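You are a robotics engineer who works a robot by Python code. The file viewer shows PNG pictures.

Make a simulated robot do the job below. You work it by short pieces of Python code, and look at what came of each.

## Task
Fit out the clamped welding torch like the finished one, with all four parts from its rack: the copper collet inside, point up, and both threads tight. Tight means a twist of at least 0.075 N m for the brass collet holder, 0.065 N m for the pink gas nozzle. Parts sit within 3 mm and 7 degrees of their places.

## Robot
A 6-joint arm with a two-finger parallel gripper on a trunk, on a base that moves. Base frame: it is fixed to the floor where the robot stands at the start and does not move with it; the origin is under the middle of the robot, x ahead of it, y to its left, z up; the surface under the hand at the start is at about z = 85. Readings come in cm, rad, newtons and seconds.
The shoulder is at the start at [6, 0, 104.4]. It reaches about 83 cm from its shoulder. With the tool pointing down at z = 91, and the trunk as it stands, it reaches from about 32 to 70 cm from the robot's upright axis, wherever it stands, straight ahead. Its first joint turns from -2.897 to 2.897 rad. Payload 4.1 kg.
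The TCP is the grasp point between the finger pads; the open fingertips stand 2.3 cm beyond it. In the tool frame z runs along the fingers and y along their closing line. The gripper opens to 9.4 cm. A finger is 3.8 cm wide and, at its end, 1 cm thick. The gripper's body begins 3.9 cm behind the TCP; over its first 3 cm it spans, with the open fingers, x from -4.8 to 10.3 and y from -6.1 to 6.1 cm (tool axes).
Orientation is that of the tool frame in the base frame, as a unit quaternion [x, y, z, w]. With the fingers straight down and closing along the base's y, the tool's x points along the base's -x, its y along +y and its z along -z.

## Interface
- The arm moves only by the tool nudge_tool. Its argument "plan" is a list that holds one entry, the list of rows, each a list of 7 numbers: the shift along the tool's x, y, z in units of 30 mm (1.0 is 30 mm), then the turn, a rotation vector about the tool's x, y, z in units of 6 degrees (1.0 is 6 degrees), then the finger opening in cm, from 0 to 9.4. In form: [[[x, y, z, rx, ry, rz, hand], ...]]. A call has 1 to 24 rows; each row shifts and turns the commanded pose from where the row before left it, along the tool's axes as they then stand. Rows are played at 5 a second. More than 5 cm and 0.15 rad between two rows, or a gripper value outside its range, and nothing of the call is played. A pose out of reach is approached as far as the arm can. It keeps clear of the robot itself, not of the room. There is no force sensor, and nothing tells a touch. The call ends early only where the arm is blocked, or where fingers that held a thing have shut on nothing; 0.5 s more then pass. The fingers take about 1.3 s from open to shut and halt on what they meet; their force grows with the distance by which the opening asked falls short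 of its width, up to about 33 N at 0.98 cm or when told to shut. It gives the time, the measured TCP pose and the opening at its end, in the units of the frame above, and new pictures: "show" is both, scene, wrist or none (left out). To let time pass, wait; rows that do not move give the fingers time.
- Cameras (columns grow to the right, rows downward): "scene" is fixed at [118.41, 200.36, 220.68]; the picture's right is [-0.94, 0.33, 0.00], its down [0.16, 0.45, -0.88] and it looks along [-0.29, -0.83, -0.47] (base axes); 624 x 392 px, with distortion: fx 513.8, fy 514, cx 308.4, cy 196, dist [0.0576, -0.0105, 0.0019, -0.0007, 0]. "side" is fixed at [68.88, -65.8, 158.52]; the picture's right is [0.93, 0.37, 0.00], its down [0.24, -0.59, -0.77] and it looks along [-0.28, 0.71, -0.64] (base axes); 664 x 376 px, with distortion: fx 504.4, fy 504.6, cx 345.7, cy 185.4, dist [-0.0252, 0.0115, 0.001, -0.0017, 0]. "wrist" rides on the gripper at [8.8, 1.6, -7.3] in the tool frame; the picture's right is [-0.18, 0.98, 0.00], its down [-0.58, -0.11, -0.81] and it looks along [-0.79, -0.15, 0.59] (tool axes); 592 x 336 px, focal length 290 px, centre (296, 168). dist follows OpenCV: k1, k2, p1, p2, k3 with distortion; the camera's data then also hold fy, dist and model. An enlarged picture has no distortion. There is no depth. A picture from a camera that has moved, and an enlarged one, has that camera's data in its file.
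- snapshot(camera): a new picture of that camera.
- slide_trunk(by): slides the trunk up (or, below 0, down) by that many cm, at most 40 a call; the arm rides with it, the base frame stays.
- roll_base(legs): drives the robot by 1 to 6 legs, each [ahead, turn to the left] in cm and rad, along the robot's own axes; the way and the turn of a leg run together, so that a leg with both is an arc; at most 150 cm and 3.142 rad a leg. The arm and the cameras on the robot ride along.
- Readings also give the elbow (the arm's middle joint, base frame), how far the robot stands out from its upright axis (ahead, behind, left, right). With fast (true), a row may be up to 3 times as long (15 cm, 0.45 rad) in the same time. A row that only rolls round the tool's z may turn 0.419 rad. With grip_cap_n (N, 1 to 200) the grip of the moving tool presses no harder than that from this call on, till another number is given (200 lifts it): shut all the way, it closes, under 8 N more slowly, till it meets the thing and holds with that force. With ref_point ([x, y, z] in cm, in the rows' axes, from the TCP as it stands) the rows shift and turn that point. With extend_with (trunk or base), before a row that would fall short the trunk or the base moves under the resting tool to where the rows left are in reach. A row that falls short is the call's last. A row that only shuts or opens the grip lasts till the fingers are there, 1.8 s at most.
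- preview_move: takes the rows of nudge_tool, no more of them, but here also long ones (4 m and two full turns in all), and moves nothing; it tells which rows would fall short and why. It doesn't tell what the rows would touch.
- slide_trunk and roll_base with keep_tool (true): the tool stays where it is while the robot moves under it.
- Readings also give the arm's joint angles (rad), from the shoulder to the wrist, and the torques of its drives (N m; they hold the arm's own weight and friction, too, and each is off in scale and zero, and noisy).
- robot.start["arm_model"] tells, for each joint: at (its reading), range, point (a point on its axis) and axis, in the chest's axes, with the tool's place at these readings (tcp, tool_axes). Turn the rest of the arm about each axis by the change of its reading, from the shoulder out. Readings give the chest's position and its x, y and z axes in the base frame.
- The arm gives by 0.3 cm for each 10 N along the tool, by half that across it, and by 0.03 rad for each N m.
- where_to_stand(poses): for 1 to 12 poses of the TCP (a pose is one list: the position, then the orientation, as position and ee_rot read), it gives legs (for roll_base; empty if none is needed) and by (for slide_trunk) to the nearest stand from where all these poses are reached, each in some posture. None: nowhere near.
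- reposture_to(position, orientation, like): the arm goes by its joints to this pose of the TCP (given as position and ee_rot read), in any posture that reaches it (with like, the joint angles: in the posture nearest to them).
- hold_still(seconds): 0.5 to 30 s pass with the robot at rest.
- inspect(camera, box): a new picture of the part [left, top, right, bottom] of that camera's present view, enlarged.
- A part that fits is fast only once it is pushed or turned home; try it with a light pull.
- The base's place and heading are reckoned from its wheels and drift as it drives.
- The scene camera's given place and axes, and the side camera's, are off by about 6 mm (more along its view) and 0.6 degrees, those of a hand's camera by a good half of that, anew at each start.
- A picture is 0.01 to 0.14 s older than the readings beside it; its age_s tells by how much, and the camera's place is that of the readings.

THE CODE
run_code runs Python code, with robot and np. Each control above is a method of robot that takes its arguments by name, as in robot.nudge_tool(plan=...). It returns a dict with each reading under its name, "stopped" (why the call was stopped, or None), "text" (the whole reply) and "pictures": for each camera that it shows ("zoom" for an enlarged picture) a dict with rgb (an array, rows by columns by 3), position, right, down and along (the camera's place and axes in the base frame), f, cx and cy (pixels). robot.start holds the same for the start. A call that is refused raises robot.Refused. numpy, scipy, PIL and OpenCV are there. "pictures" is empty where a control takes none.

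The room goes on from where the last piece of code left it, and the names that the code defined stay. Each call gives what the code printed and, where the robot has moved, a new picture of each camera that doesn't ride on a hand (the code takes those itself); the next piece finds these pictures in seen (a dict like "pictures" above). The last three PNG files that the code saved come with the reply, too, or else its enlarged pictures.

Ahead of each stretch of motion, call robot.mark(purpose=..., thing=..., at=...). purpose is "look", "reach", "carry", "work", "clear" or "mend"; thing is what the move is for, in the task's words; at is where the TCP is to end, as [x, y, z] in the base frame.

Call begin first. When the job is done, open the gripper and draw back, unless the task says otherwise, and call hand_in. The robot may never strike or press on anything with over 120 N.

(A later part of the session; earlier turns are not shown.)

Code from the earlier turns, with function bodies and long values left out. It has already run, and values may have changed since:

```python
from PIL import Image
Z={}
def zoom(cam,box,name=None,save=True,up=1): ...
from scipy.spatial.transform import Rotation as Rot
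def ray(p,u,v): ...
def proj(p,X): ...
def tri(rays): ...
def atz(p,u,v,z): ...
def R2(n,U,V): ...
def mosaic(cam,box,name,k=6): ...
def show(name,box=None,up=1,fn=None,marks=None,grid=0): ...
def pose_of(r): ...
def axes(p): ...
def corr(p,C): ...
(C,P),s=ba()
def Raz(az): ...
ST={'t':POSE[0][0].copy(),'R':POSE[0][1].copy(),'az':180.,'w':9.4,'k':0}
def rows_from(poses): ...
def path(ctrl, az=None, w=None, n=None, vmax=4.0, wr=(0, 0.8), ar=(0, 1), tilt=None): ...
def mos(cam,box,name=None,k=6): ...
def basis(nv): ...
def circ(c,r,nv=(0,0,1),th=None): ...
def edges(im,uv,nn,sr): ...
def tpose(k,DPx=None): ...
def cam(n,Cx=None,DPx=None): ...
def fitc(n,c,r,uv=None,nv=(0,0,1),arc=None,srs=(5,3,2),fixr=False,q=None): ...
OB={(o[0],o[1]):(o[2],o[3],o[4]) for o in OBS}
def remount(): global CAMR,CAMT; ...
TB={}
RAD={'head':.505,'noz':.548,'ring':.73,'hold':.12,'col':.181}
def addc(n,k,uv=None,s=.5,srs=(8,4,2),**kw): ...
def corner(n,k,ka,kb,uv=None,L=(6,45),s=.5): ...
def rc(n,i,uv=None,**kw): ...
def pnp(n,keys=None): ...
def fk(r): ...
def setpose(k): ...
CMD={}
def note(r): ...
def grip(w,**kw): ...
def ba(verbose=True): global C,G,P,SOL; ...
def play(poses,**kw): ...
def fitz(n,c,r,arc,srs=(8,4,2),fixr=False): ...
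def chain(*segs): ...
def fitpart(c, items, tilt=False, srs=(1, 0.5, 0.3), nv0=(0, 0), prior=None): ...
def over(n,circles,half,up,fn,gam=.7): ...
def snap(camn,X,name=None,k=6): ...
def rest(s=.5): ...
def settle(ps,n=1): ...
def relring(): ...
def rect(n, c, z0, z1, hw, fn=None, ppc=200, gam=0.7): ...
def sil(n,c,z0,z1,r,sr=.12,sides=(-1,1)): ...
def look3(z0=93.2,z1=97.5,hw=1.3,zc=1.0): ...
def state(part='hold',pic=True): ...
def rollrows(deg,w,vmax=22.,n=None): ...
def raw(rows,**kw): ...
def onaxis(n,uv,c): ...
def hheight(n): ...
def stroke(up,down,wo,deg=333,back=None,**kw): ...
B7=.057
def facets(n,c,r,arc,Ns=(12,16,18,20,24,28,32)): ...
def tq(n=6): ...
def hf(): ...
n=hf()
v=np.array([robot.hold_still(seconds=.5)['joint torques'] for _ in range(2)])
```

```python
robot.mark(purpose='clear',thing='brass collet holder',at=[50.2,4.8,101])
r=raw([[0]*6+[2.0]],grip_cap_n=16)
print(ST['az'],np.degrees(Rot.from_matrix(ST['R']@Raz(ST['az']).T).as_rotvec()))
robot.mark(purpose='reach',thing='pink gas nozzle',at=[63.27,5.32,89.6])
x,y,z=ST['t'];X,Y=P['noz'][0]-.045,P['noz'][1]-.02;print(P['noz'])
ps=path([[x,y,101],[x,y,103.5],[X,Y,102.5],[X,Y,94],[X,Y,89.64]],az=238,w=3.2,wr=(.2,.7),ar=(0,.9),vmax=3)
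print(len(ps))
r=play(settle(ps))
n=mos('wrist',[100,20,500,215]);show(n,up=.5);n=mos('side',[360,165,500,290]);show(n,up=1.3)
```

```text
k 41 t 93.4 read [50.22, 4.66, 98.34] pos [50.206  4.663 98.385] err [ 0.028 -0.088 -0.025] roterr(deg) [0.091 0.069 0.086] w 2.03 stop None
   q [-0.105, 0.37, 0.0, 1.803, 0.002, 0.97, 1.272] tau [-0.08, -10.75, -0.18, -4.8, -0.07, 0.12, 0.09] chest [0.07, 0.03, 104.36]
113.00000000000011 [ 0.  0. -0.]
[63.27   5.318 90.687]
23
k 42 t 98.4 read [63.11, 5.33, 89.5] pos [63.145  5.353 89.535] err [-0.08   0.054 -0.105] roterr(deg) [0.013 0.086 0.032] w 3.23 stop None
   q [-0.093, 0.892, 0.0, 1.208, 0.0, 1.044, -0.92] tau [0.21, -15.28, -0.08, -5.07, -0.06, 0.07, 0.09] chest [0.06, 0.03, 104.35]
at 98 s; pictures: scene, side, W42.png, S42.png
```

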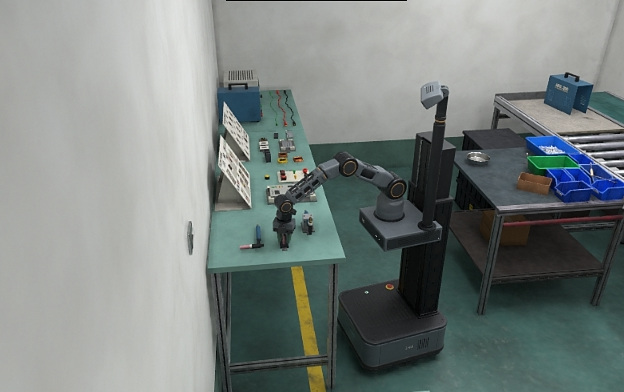

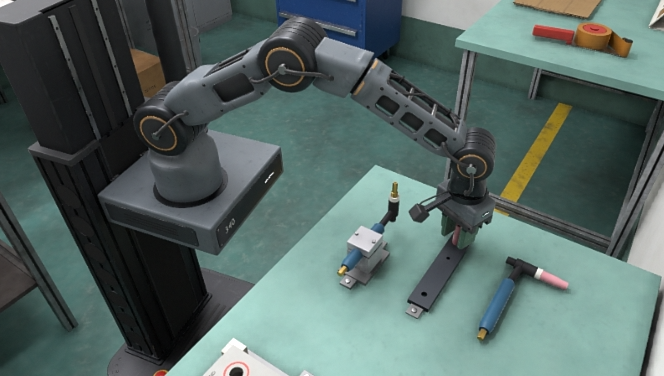

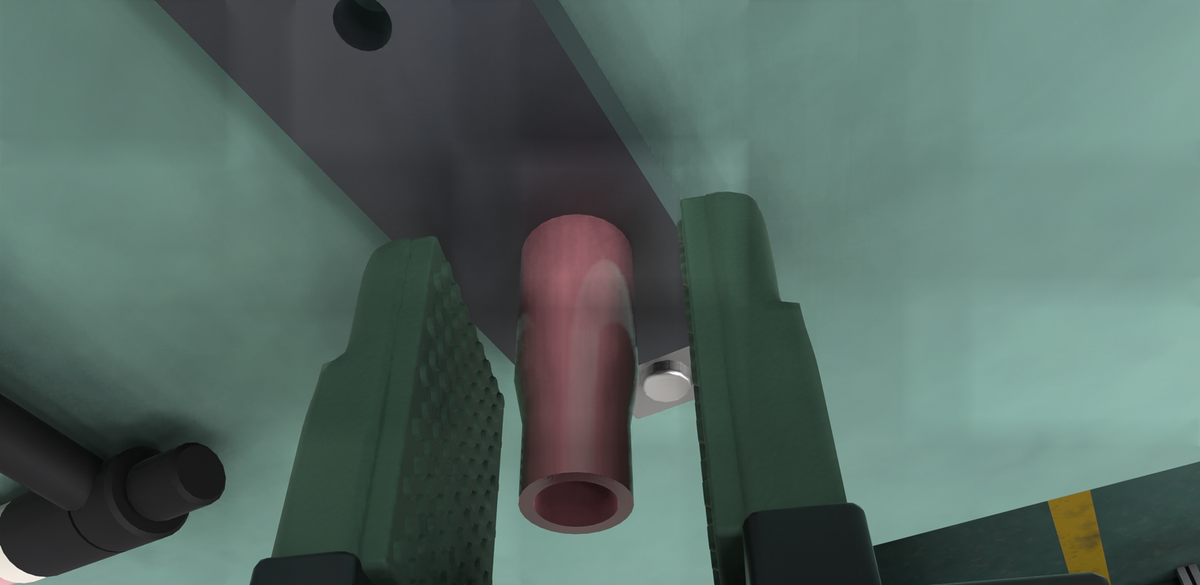

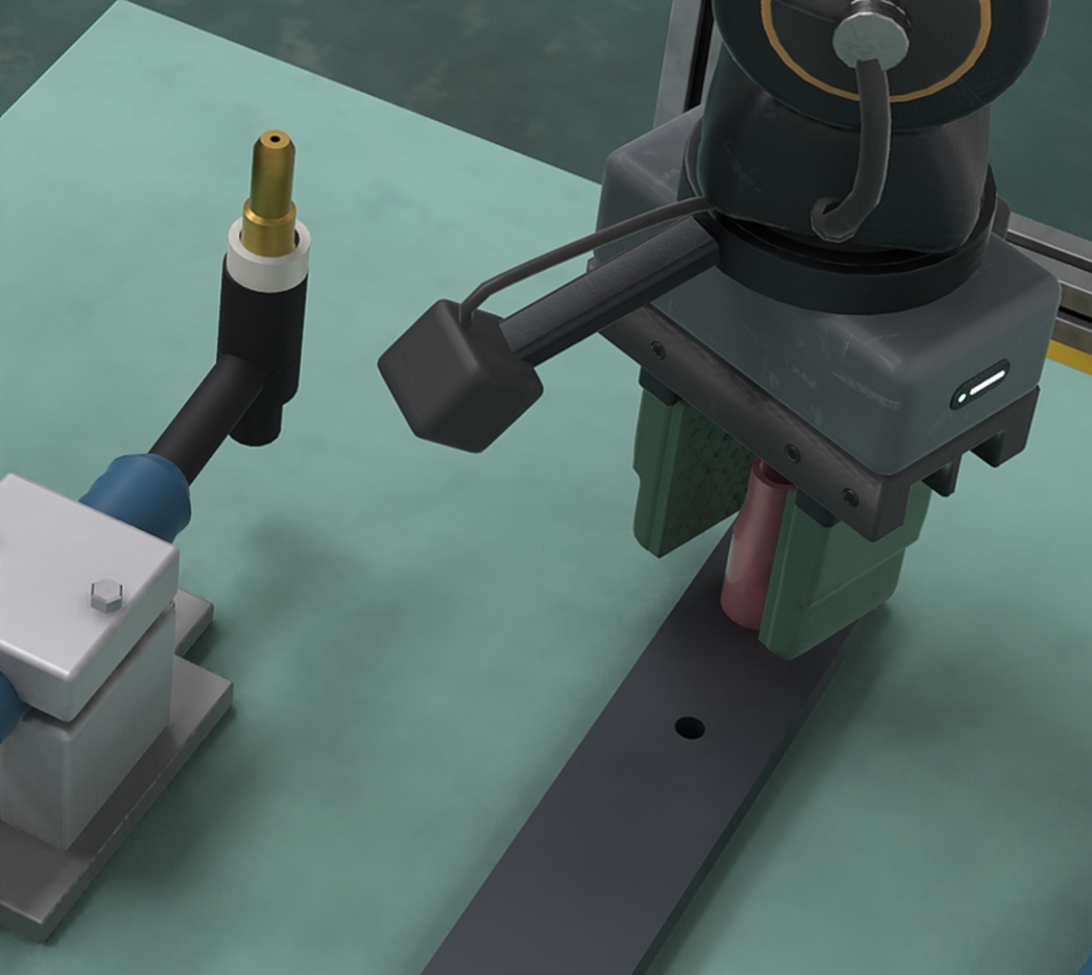

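```python
RAD['noz']=.75
addc('W42','noz',(576*2,505*2),srs=(6,3,2));addc('W42','chole',(362*2,23*2),srs=(6,3,2));addc('S42','chole',srs=(3,2),s=.3)
for k,u,v in [('b2pp',658,350),('b2pm',794,453.5),('b1pm',851,497),('led',961.7,397.7)]: TB[k,'S42']=(u/1.3,v/1.3,.7)
ba(False);t,R=tpose(42);NT=R.T@(P['noz']-t);print(t,t-CMD[42][0],'nozzle in tool',NT,P['noz']-t,C['wrist'],P['head'])
f=fitc('S42',np.r_[P['head'][:2],97.5],.12,srs=(3,2,1.5));print('holder top',onaxis('S42',f['uv'],P['head']))
n=snap('scene',P['head']+[0,0,1.5],k=12);Image.fromarray(np.hstack([rect(m,P['head'],92.5,99,1.4,gam=.8,ppc=150) for m in ('S42',n)])).save('a.png')
```

```text
noz W42 uv [1152.453 1009.574] vs pred [ 9.723 -3.631] r 0.747 mad 0.16
chole W42 uv [725.34   46.931] vs pred [ 5.107 -6.952] r 0.364 mad 0.11
chole S42 uv [530.761 559.989] vs pred [-0.283  0.556] r 0.359 mad 0.03
[63.197  5.332 89.55 ] [-0.028  0.034 -0.09 ] nozzle in tool [-0.025 -0.058 -1.139] [ 0.064 -0.009  1.139] [ 0.578  0.145  0.122 -0.004  0.002 -0.009 -0.001] [50.206  4.777 94.093]
holder top [50.212  4.779 97.507]
at 98 s; pictures: a.png
```

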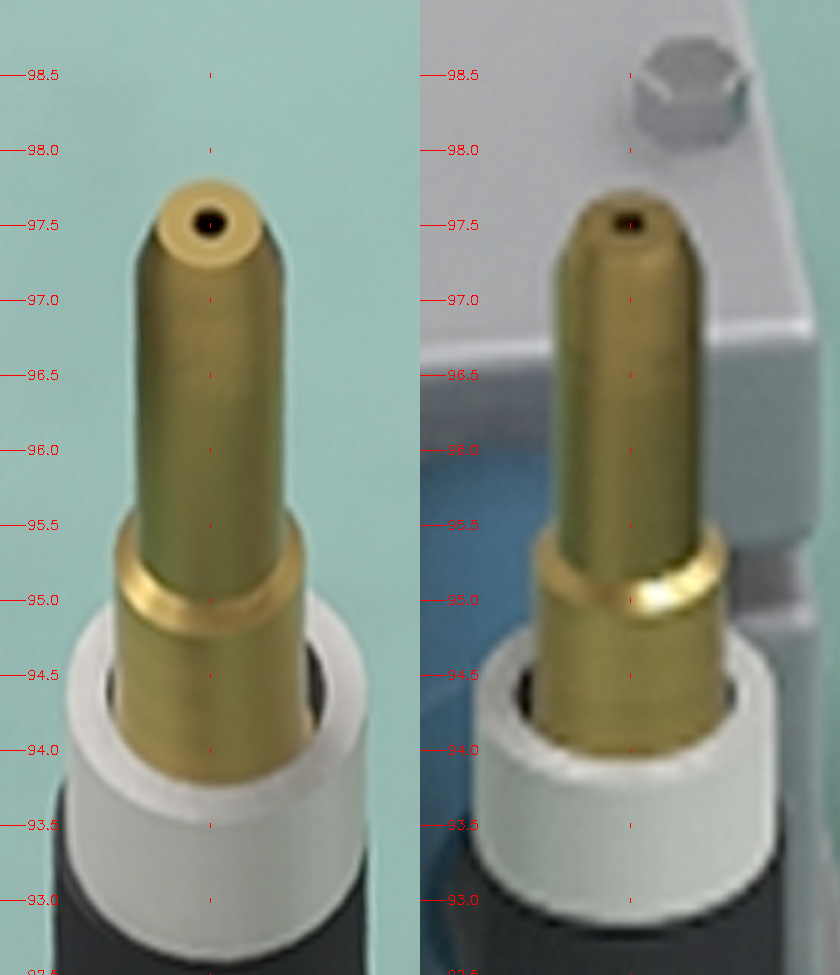

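```python
r=grip(0,grip_cap_n=16)
assert 1.55<r['width']<1.9
robot.mark(purpose='carry',thing='pink gas nozzle',at=[50.2,4.78,98.5])
x,y,z=ST['t'];X,Y=50.185,4.76
ps=path([[x,y,92],[x,y,102.5],[X+1.5,Y,104.2],[X,Y,103],[X,Y,101.6]],az=353,ar=(.03,.97),vmax=2.6)
print(len(ps))
r=play(settle(ps))
def look3(zc=2.0):
    n=mos('wrist',[250,30,348,215]);return [n,snap('side',P['head']+[0,0,zc]),snap('scene',P['head']+[0,0,zc],k=12)]
ns=look3(3)
def ringpnp(n,arc=[(-60,80)]):
    f=fitc(n,P['ring2'],1.0,arc=arc,srs=(12,6,2),fixr=True);OB['ring2',n]=(*f['uv'],.5);print(f['mad']);pnp(n);del OB['ring2',n]
ringpnp(ns[0])
Image.fromarray(np.hstack([rect(n,P['head'],92.5,99.5,1.4,gam=.8,ppc=150) for n in ns])).save('a.png')
t,R=tpose(ST['k']);f=fitc(ns[0],t+R@NT,.75,arc=[(-40,220)],srs=(12,5,2));print('nozzle top in tool',R.T@(f['c']-t),f['r'],f['mad'])
x=fitpart(t+R@[-.025,0,3.56],[(ns[0],0,.9,[(-50,80)],8),(ns[1],0,.9,[(-60,50)],3),(ns[2],0,.9,[(-70,70)],3)]);print('bottom vs axis',x[:3]-P['head'])
```

```text
k 43 t 99.6 read [63.12, 5.35, 89.49] pos [63.141  5.365 89.491] err [-0.084  0.067 -0.149] roterr(deg) [-0.017  0.157  0.032] w 1.74 stop None
   q [-0.093, 0.894, 0.0, 1.208, 0.0, 1.044, -0.92] tau [-0.03, -15.34, -0.23, -5.31, -0.05, 0.12, 0.06] chest [0.06, 0.02, 104.35]
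20
k 44 t 104.0 read [50.26, 4.86, 101.6] pos [ 50.25    4.754 101.568] err [ 0.065 -0.006 -0.032] roterr(deg) [-0.084 -0.12  -0.161] w 1.74 stop None
   q [-0.106, 0.325, 0.0, 1.765, -0.002, 1.051, -2.909] tau [0.17, -10.76, -0.03, -5.45, -0.1, 0.04, 0.11] chest [0.06, 0.03, 104.35]
0.272575077808333
pnp W44 [ 50.237   4.751 101.575] rot [-0.085 -0.115 -0.161] res [ 0.   0.  -0.3 -0.1  0.1 -0.   0.1  0. ]
nozzle top in tool [-0.038  0.003 -1.14 ] 0.7483769621830273 0.17078444704900583
fit [50.237  4.747 98.042] tilt deg [0. 0.] [('W44', -0.02, 0.27), ('sz44', 0.1, 0.25), ('cz44', -0.15, 0.16)]
bottom vs axis [ 0.03  -0.03   3.949]
at 104 s; pictures: scene, side, a.png
```

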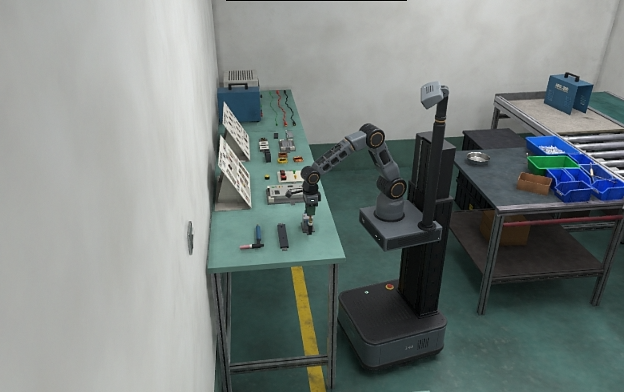

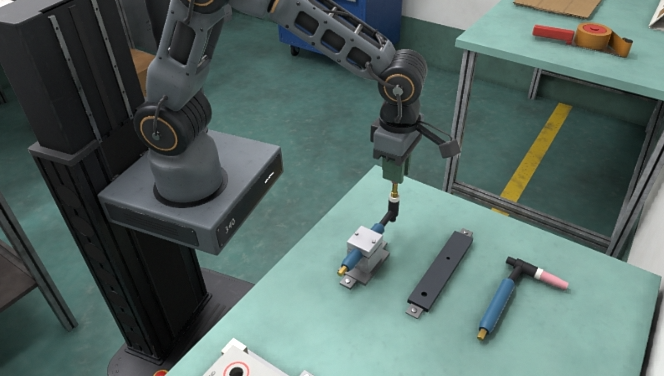

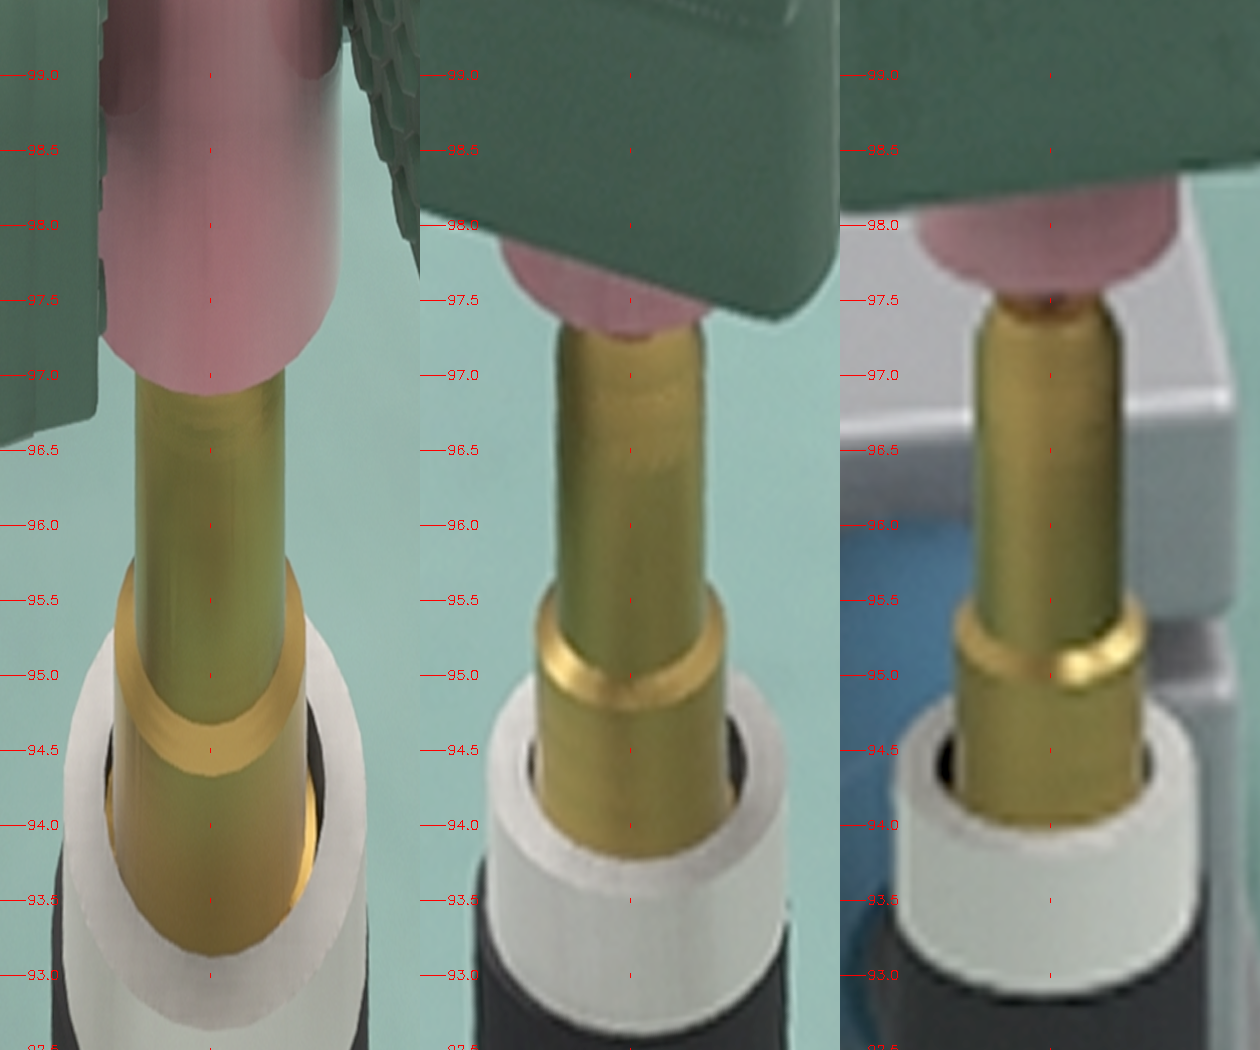

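```python
t0=ST['t'].copy()
r=play(settle(path([t0+[0,.02,-.6],t0+[0,.02,-3.0]],n=8)))
NT=np.array([-.035,0,-1.14])
def nstate(pic=True):
    ns=look3();ringpnp(ns[0],[(-40,60)]);t,R=tpose(ST['k'])
    f=fitc(ns[0],t+R@NT,.75,arc=[(-40,220)],srs=(14,5,2));print('nozzle top in tool',R.T@(f['c']-t),round(f['r'],3),round(f['mad'],2),'top z',onaxis(ns[0],f['uv'],P['head']))
    facets(ns[0],f['c'],.75,[(-40,220)],Ns=(20,24,28,32,36,40,48))
    zb=onaxis(ns[0],f['uv'],P['head'])[2]-4.7
    for n in ns:
        g=fitc(n,np.r_[P['head'][:2],zb],.9,arc=[(-45,50)],srs=(6,3,2) if n[0]=='W' else (2,1.5),fixr=True);print(n,'bottom',onaxis(n,g['uv'],P['head']),round(g['mad'],2))
    if pic: Image.fromarray(np.hstack([rect(n,P['head'],92.5,100.5,1.5,gam=.8,ppc=130) for n in ns])).save('a.png')
    return ns
ns=nstate()
```

```text
k 45 t 106.1 read [50.15, 4.73, 98.42] pos [50.183  4.742 98.471] err [-0.002 -0.038 -0.129] roterr(deg) [-0.085 -0.12  -0.204] w 1.74 stop None
   q [-0.108, 0.367, 0.0, 1.803, -0.002, 0.97, -2.906] tau [-0.31, -11.3, -0.11, -4.85, -0.08, 0.03, 0.08] chest [0.05, 0.03, 104.34]
0.1920948353300474
pnp W45 [50.2    4.811 98.472] rot [-0.073 -0.123 -0.204] res [-0.1  0.   0.3  1.4  0.   0.1 -0.   0. ]
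nozzle top in tool [-0.035 -0.006 -1.142] 0.751 0.19 top z [50.216  4.806 99.649]
W45 r 0.751 N 28 amp 0.0026 next 0.0013 phase to hand -1.32 of 12.857142857142858
W45 bottom [50.214  4.8   94.967] 0.13
sz45 bottom [50.232  4.784 94.944] 0.05
cz45 bottom [50.212  4.775 94.947] 0.13
at 106 s; pictures: scene, side, a.png
```

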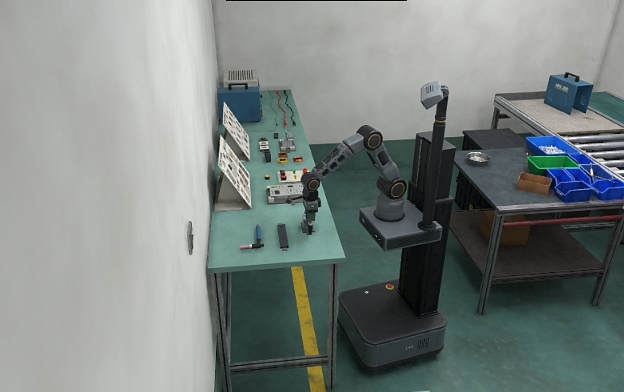

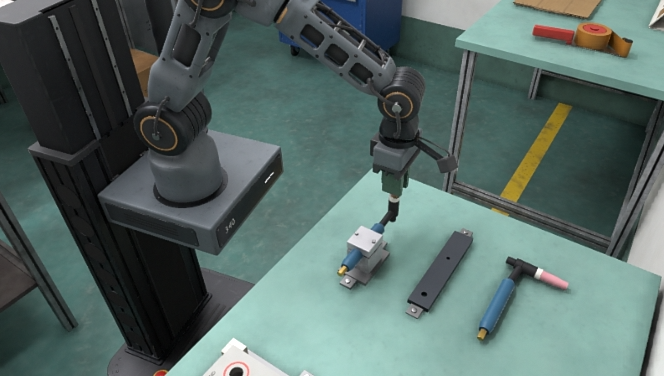

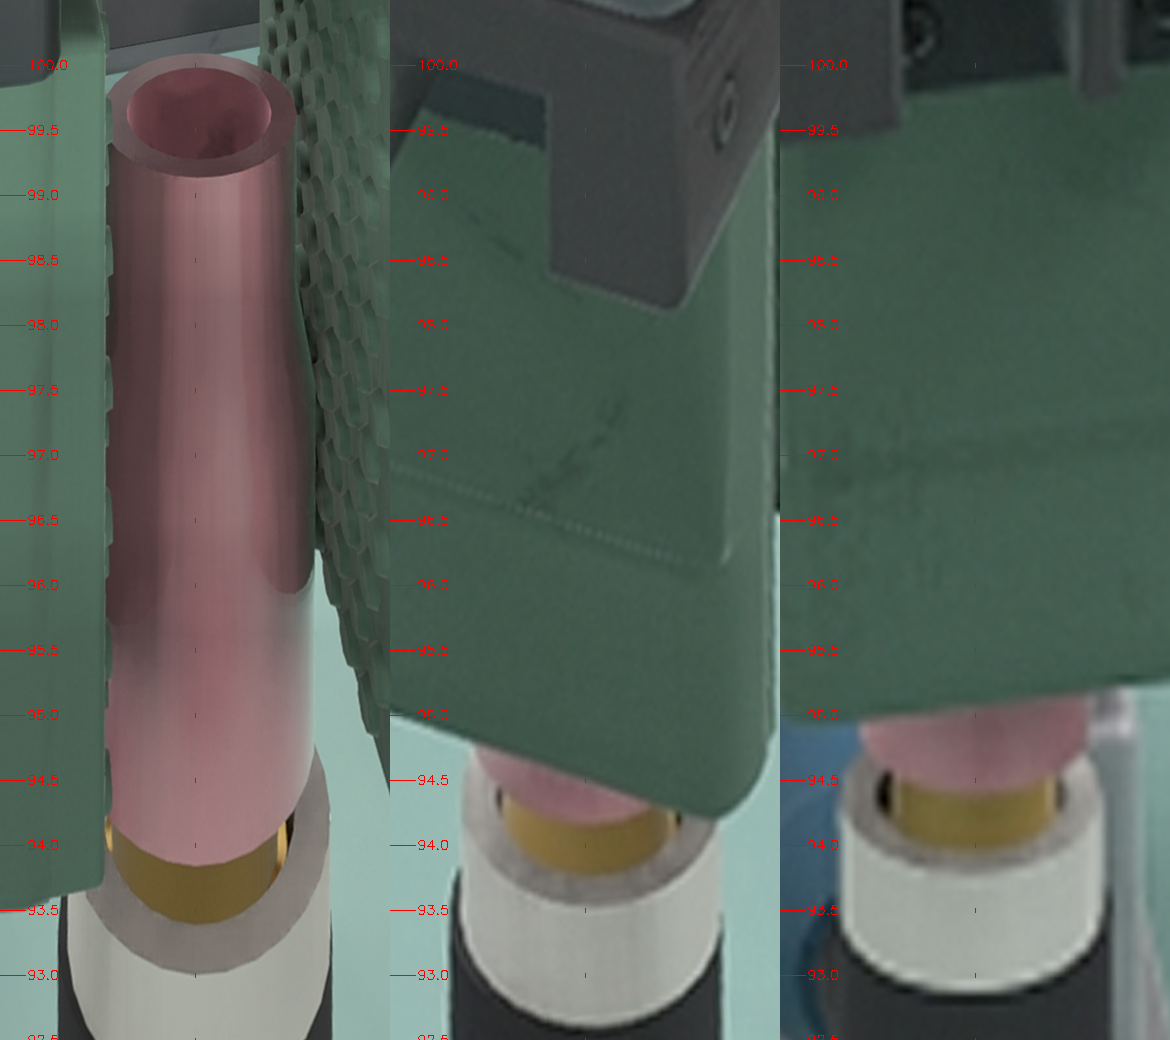

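```python
robot.mark(purpose='work',thing='pink gas nozzle',at=[50.2,4.78,97.95])
r=play(settle(path([ST['t']+[0,-.015,-.42]],n=3)))
ns=nstate()
```

```text
k 46 t 107.0 read [50.32, 4.82, 98.29] pos [50.271  4.788 98.299] err [0.086 0.023 0.119] roterr(deg) [-0.09  -0.229 -0.116] w 1.74 stop None
   q [-0.108, 0.37, 0.0, 1.805, -0.002, 0.963, -2.908] tau [-0.1, -8.42, -0.31, -3.64, -0.07, -0.09, 0.06] chest [0.02, 0.02, 104.36]
0.18593853651486497
pnp W46 [50.212  4.785 98.343] rot [-0.091 -0.218 -0.116] res [ 0.   0.1 -1.2 -0.1  0.9 -0.   0.1  0. ]
nozzle top in tool [-0.028 -0.007 -1.131] 0.745 0.25 top z [50.21   4.788 99.494]
W46 r 0.745 N 20 amp 0.0016 next 0.0014 phase to hand -8.48 of 18.0
W46 bottom [50.208  4.781 94.785] 0.15
sz46 bottom [50.224  4.782 94.799] 0.09
cz46 bottom [50.224  4.771 94.816] 0.08
at 107 s; pictures: scene, side, a.png
```

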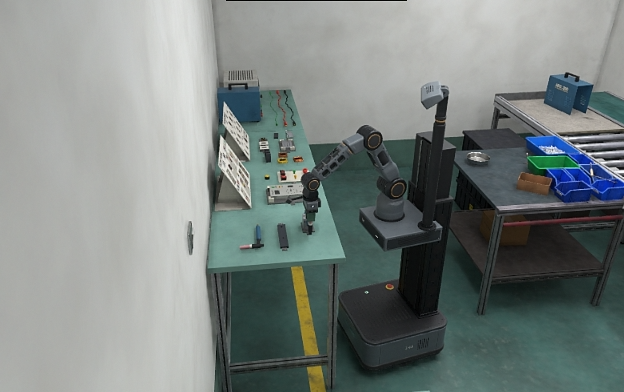

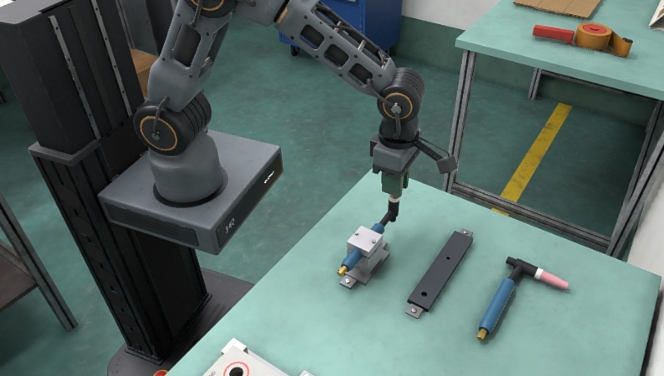

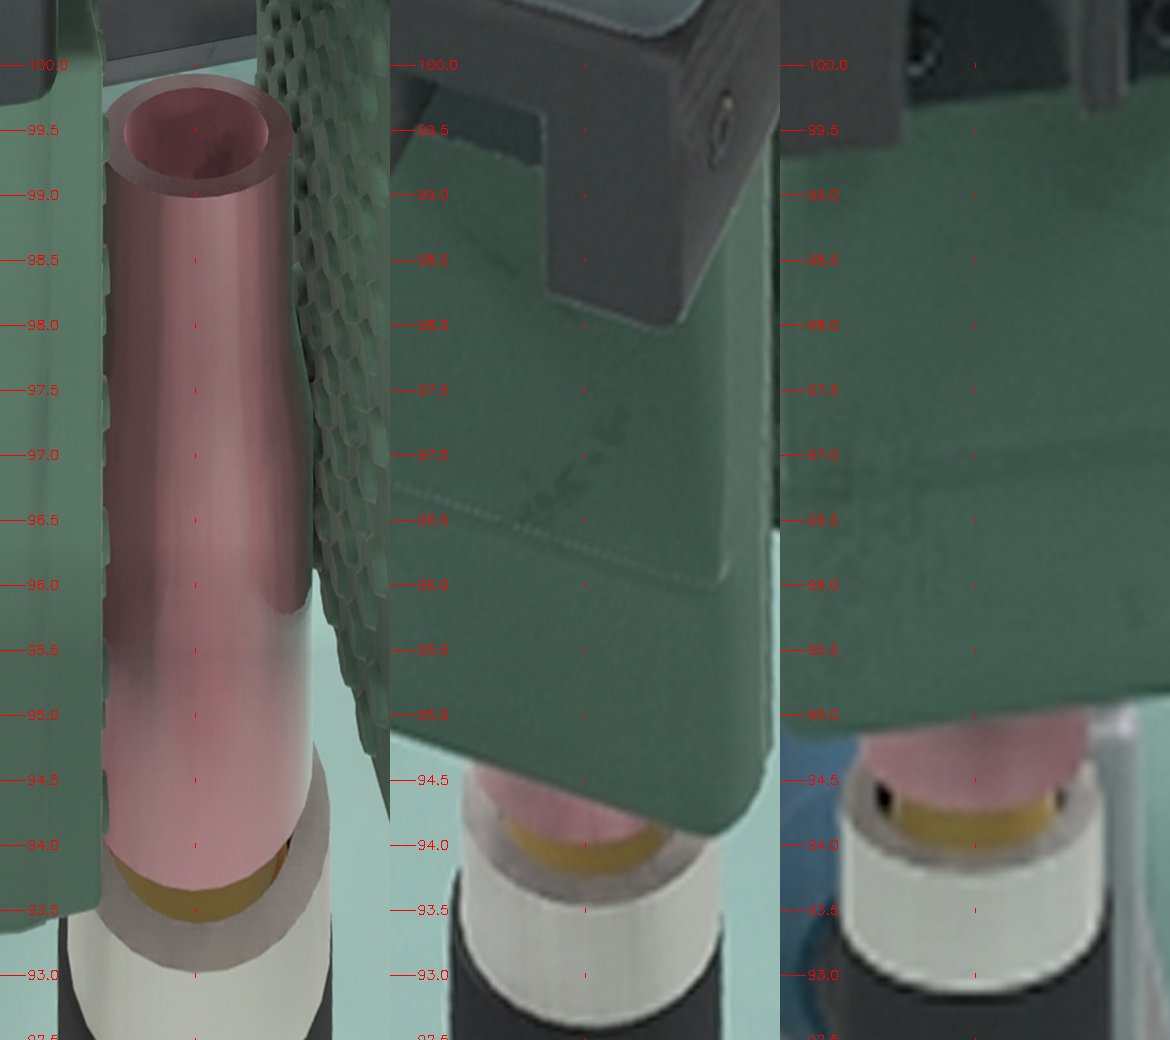

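```python
r=raw(rollrows(334,0)+[[0]*7])
ns=nstate()
```

```text
k 47 t 111.0 read [50.22, 4.84, 98.27] pos [50.232  4.803 98.263] err [0.047 0.038 0.083] roterr(deg) [ 0.059 -0.023 -0.438] w 1.74 stop None
   q [-0.106, 0.372, 0.0, 1.805, 0.002, 0.963, 2.923] tau [-0.15, -10.38, -0.14, -4.22, -0.03, 0.07, 0.06] chest [0.05, 0.02, 104.34]
0.139227403358118
pnp W47 [50.248  4.785 98.252] rot [ 0.056 -0.026 -0.438] res [ 0.  -0.   0.3 -0.4 -0.2 -0.  -0.  -0. ]
nozzle top in tool [-0.049  0.019 -1.157] 0.792 0.88 top z [50.21   4.751 99.411]
W47 r 0.792 N 40 amp 0.0017 next 0.0012 phase to hand -3.4 of 9.0
W47 bottom [50.207  4.776 94.662] 0.12
sz47 bottom [50.213  4.779 94.669] 0.08
cz47 bottom [50.217  4.773 94.692] 0.13
at 111 s; pictures: scene, side, a.png
```

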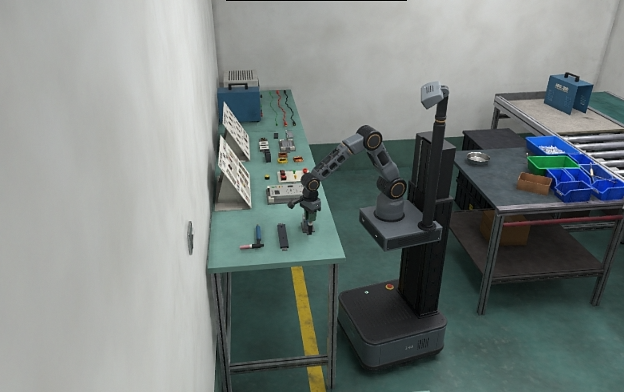

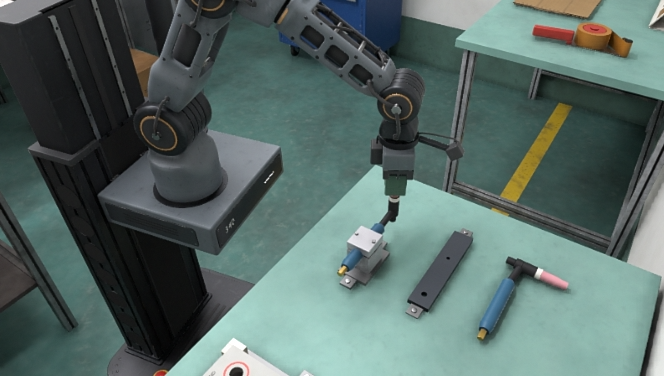

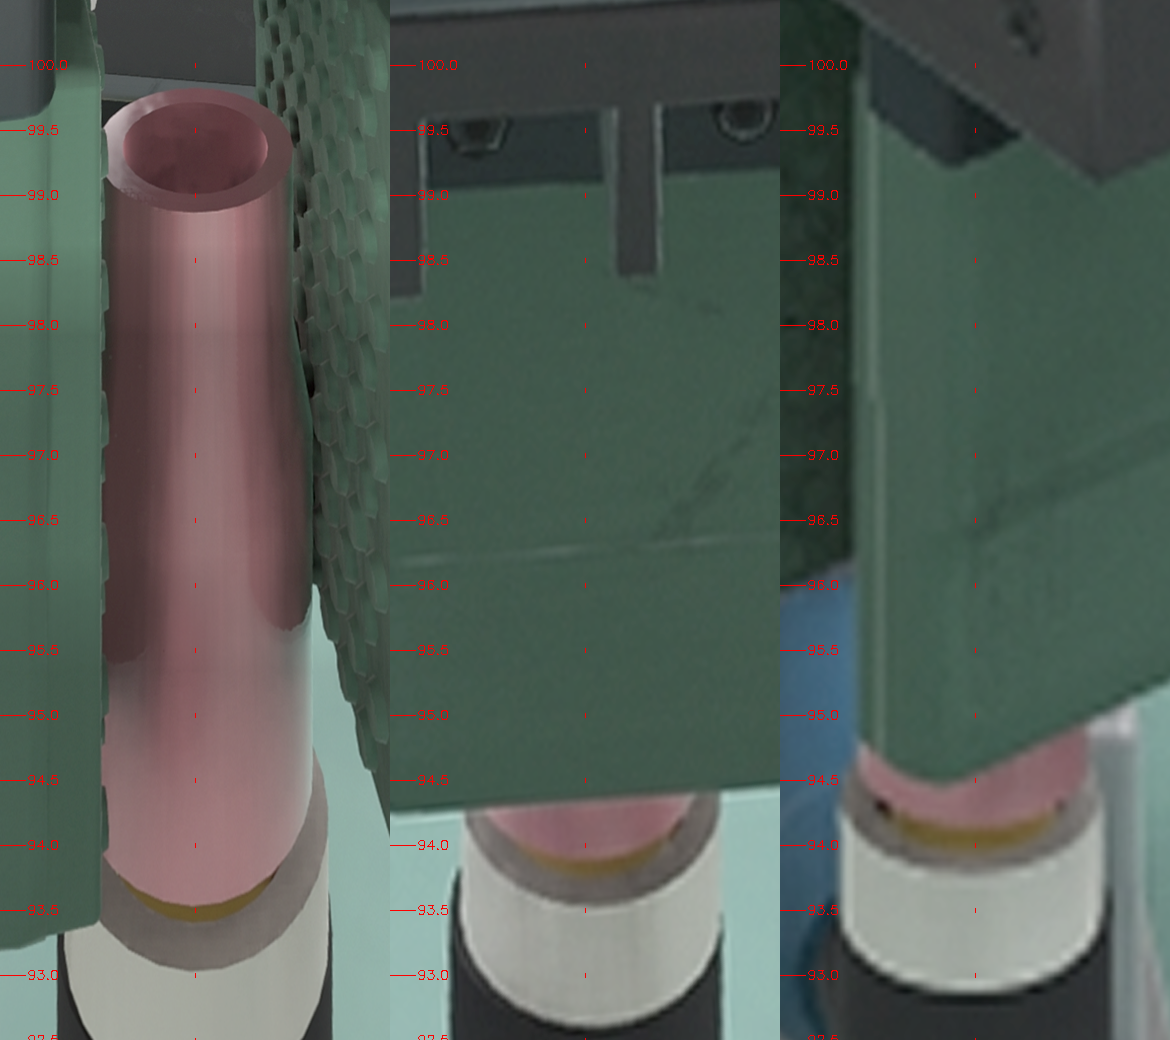

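```python
r=stroke(0,.13,2.6,deg=338,back=337)
ns=nstate()
```

```text
k 48 t 115.6 read [50.27, 4.77, 98.05] pos [50.257  4.797 98.028] err [ 0.072  0.032 -0.152] roterr(deg) [-0.222 -0.04  -0.094] w 2.63 stop None
   q [-0.11, 0.375, 0.0, 1.806, -0.005, 0.96, -2.957] tau [-0.41, -11.0, -0.26, -5.0, -0.1, 0.09, 0.06] chest [0.06, 0.03, 104.35]
k 49 t 120.6 read [50.23, 4.76, 97.89] pos [50.219  4.726 97.917] err [ 0.034 -0.039 -0.133] roterr(deg) [-0.074  0.03  -0.062] w 1.69 stop None
   q [-0.106, 0.377, 0.0, 1.808, 0.0, 0.958, 2.936] tau [-0.11, -11.09, -0.07, -4.89, -0.07, 0.09, 0.06] chest [0.06, 0.02, 104.35]
0.1929203358564567
pnp W49 [50.217  4.783 97.913] rot [-0.065  0.03  -0.062] res [-0.1 -0.  -0.   1.1 -0.1  0.1  0.   0. ]
nozzle top in tool [-0.044  0.062 -1.136] 0.828 0.98 top z [50.214  4.715 99.062]
W49 r 0.806 N 36 amp 0.0016 next 0.0014 phase to hand 4.16 of 10.0
W49 bottom [50.209  4.757 94.367] 0.8
sz49 bottom [50.263  4.792 94.31 ] 0.11
cz49 bottom [50.235  4.767 94.335] 0.16
at 121 s; pictures: scene, side, a.png
```

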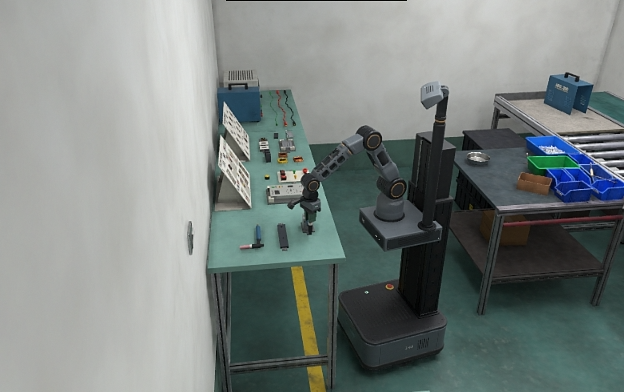

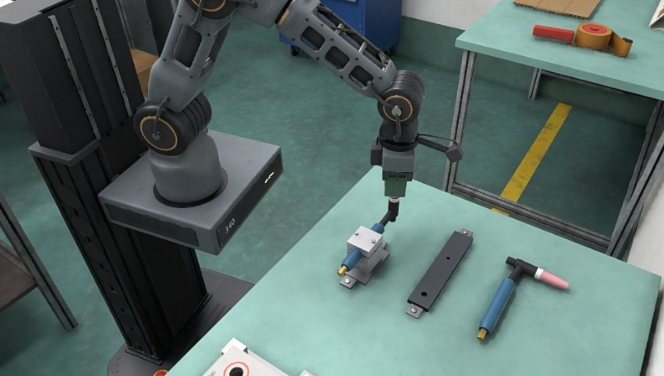

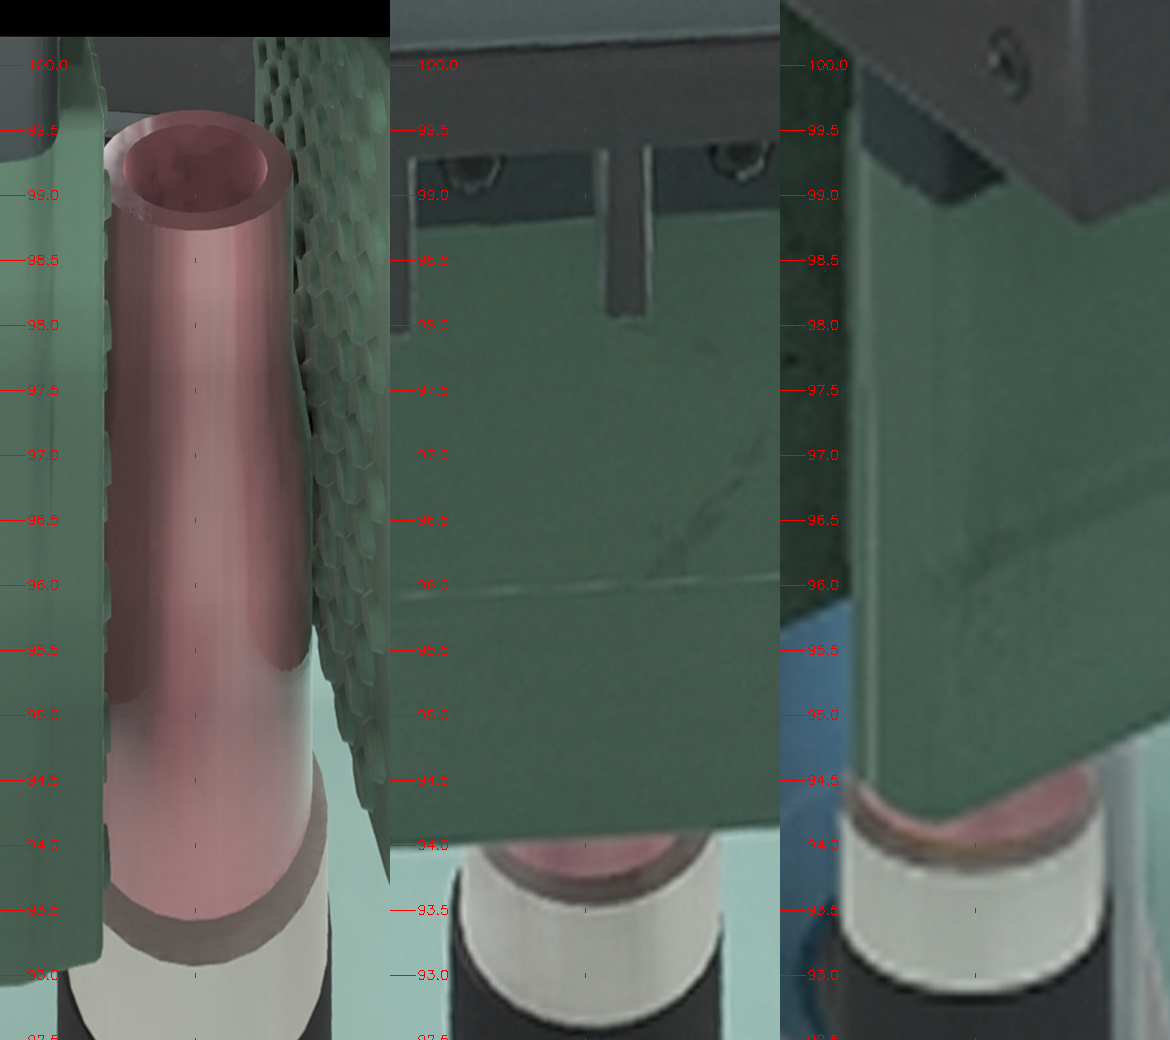

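```python
def ntop(n):
    best=None
    for z in np.arange(98.95,99.7,.06):
        f=fitc(n,np.r_[P['head'][:2],z],.55,srs=(6,3,2),fixr=True);f2=fitc(n,f['c'],.75,arc=[(-30,60),(130,210)],srs=(2,),fixr=True)
        sc=f['mad']+f2['mad']+np.linalg.norm(f['uv']-f2['uv'])
        if best is None or sc<best[0]: best=(sc,f)
    f=best[1];X=onaxis(n,f['uv'],P['head']);t,R=tpose(Z[n]['k']);print(n,'top',X,round(best[0],2),'in tool',R.T@(X-t));return X
def nfac(n,X):
    facets(n,X,.55,[(-180,180)],Ns=(24,28,32));facets(n,X,.75,[(-35,65)],Ns=(28,));facets(n,X-[0,0,4.7],.9,[(-45,60)],Ns=(28,))
def nstate(pic=True,ns=None):
    ns=ns or look3();ringpnp(ns[0],[(-40,60)]);X=ntop(ns[0]);nfac(ns[0],X)
    for n in ns[1:]:
        g=fitc(n,np.r_[P['head'][:2],X[2]-4.7],.9,arc=[(-35,35)],srs=(1.5,1.2),fixr=True);print(n,'bottom',onaxis(n,g['uv'],P['head']),round(g['mad'],2))
    if pic: Image.fromarray(np.hstack([rect(n,P['head'],92.5,100.5,1.5,gam=.8,ppc=130) for n in ns])).save('a.png')
    return ns
for k in (46,47,49): nstate(False,['W%d'%k,'sz%d'%k,'cz%d'%k])
```

```text
0.17713571742037748
pnp W46 [50.212  4.784 98.343] rot [ -0.041  -0.235 -25.116] res [ 0.   0.1 -1.2 -0.1  0.9 -0.   0.1  0. ]
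W46 top [50.209  4.786 99.493] 1.49 in tool [ 0.002  0.    -1.151]
W46 r 0.552 N 28 amp 0.0015 next 0.0002 phase to hand -0.98 of 12.857142857142858
W46 r 0.759 N 28 amp 0.0019 next 0 phase to hand -1.13 of 12.857142857142858
W46 r 0.898 N 28 amp 0.0022 next 0 phase to hand -1.21 of 12.857142857142858
sz46 bottom [50.221  4.781 94.799] 0.07
cz46 bottom [50.221  4.772 94.816] 0.07
0.13124771610992597
pnp W47 [50.248  4.785 98.252] rot [ 0.055 -0.027  0.562] res [ 0.  -0.   0.3 -0.4 -0.2 -0.  -0.  -0. ]
W47 top [50.206  4.779 99.38 ] 1.01 in tool [-0.04  -0.009 -1.128]
W47 r 0.554 N 28 amp 0.0014 next 0.0002 phase to hand -1.21 of 12.857142857142858
W47 r 0.762 N 28 amp 0.0008 next 0 phase to hand -0.2 of 12.857142857142858
W47 r 0.9 N 28 amp 0.0025 next 0 phase to hand -1.14 of 12.857142857142858
sz47 bottom [50.214  4.779 94.67 ] 0.07
cz47 bottom [50.213  4.775 94.689] 0.11
0.18848007924742474
pnp W49 [50.217  4.783 97.913] rot [-0.065  0.03  -0.062] res [-0.1 -0.  -0.   1.1 -0.1  0.1  0.   0. ]
W49 top [50.205  4.785 99.225] 1.9 in tool [-0.012 -0.004 -1.311]
W49 r 0.554 N 28 amp 0.0014 next 0.0003 phase to hand -4.07 of 12.857142857142858
W49 r 0.74 N 28 amp 0.0021 next 0 phase to hand -3.65 of 12.857142857142858
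W49 r 0.897 N 28 amp 0.0018 next 0 phase to hand -3.48 of 12.857142857142858
sz49 bottom [50.216  4.78  94.538] 0.03
cz49 bottom [50.239  4.766 94.569] 0.21
at 121 s; pictures: none, as the robot has not moved
```

```python
r=stroke(0,.13,2.6,deg=340,back=339)
ns=nstate()
```

```text
k 50 t 125.1 read [50.26, 4.8, 97.9] pos [50.266  4.789 97.93 ] err [ 0.081  0.024 -0.12 ] roterr(deg) [-0.147  0.077 -0.073] w 2.59 stop None
   q [-0.108, 0.379, 0.0, 1.806, -0.002, 0.958, -2.978] tau [0.28, -10.9, -0.18, -4.89, -0.03, 0.05, 0.09] chest [0.06, 0.03, 104.35]
k 51 t 130.1 read [50.22, 4.78, 97.71] pos [50.231  4.773 97.754] err [ 0.046  0.008 -0.166] roterr(deg) [-0.05   0.045 -0.285] w 1.69 stop None
   q [-0.108, 0.38, 0.0, 1.808, 0.0, 0.955, 2.958] tau [-0.08, -10.89, -0.22, -4.99, -0.03, 0.1, 0.05] chest [0.06, 0.02, 104.35]
0.17172177905775032
pnp W51 [50.231  4.79  97.752] rot [-0.047  0.045 -0.285] res [-0.  -0.   0.   0.3 -0.   0.  -0.   0. ]
W51 top [50.206  4.778 99.084] 1.6 in tool [-0.028  0.005 -1.332]
W51 r 0.553 N 28 amp 0.0014 next 0.0002 phase to hand 4.55 of 12.857142857142858
W51 r 0.75 N 28 amp 0.0018 next 0 phase to hand 3.69 of 12.857142857142858
W51 r 0.899 N 28 amp 0.0023 next 0 phase to hand 3.67 of 12.857142857142858
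sz51 bottom [50.257  4.79  94.311] 0.05
cz51 bottom [50.236  4.767 94.335] 0.16
at 130 s; pictures: scene, side, a.png
```

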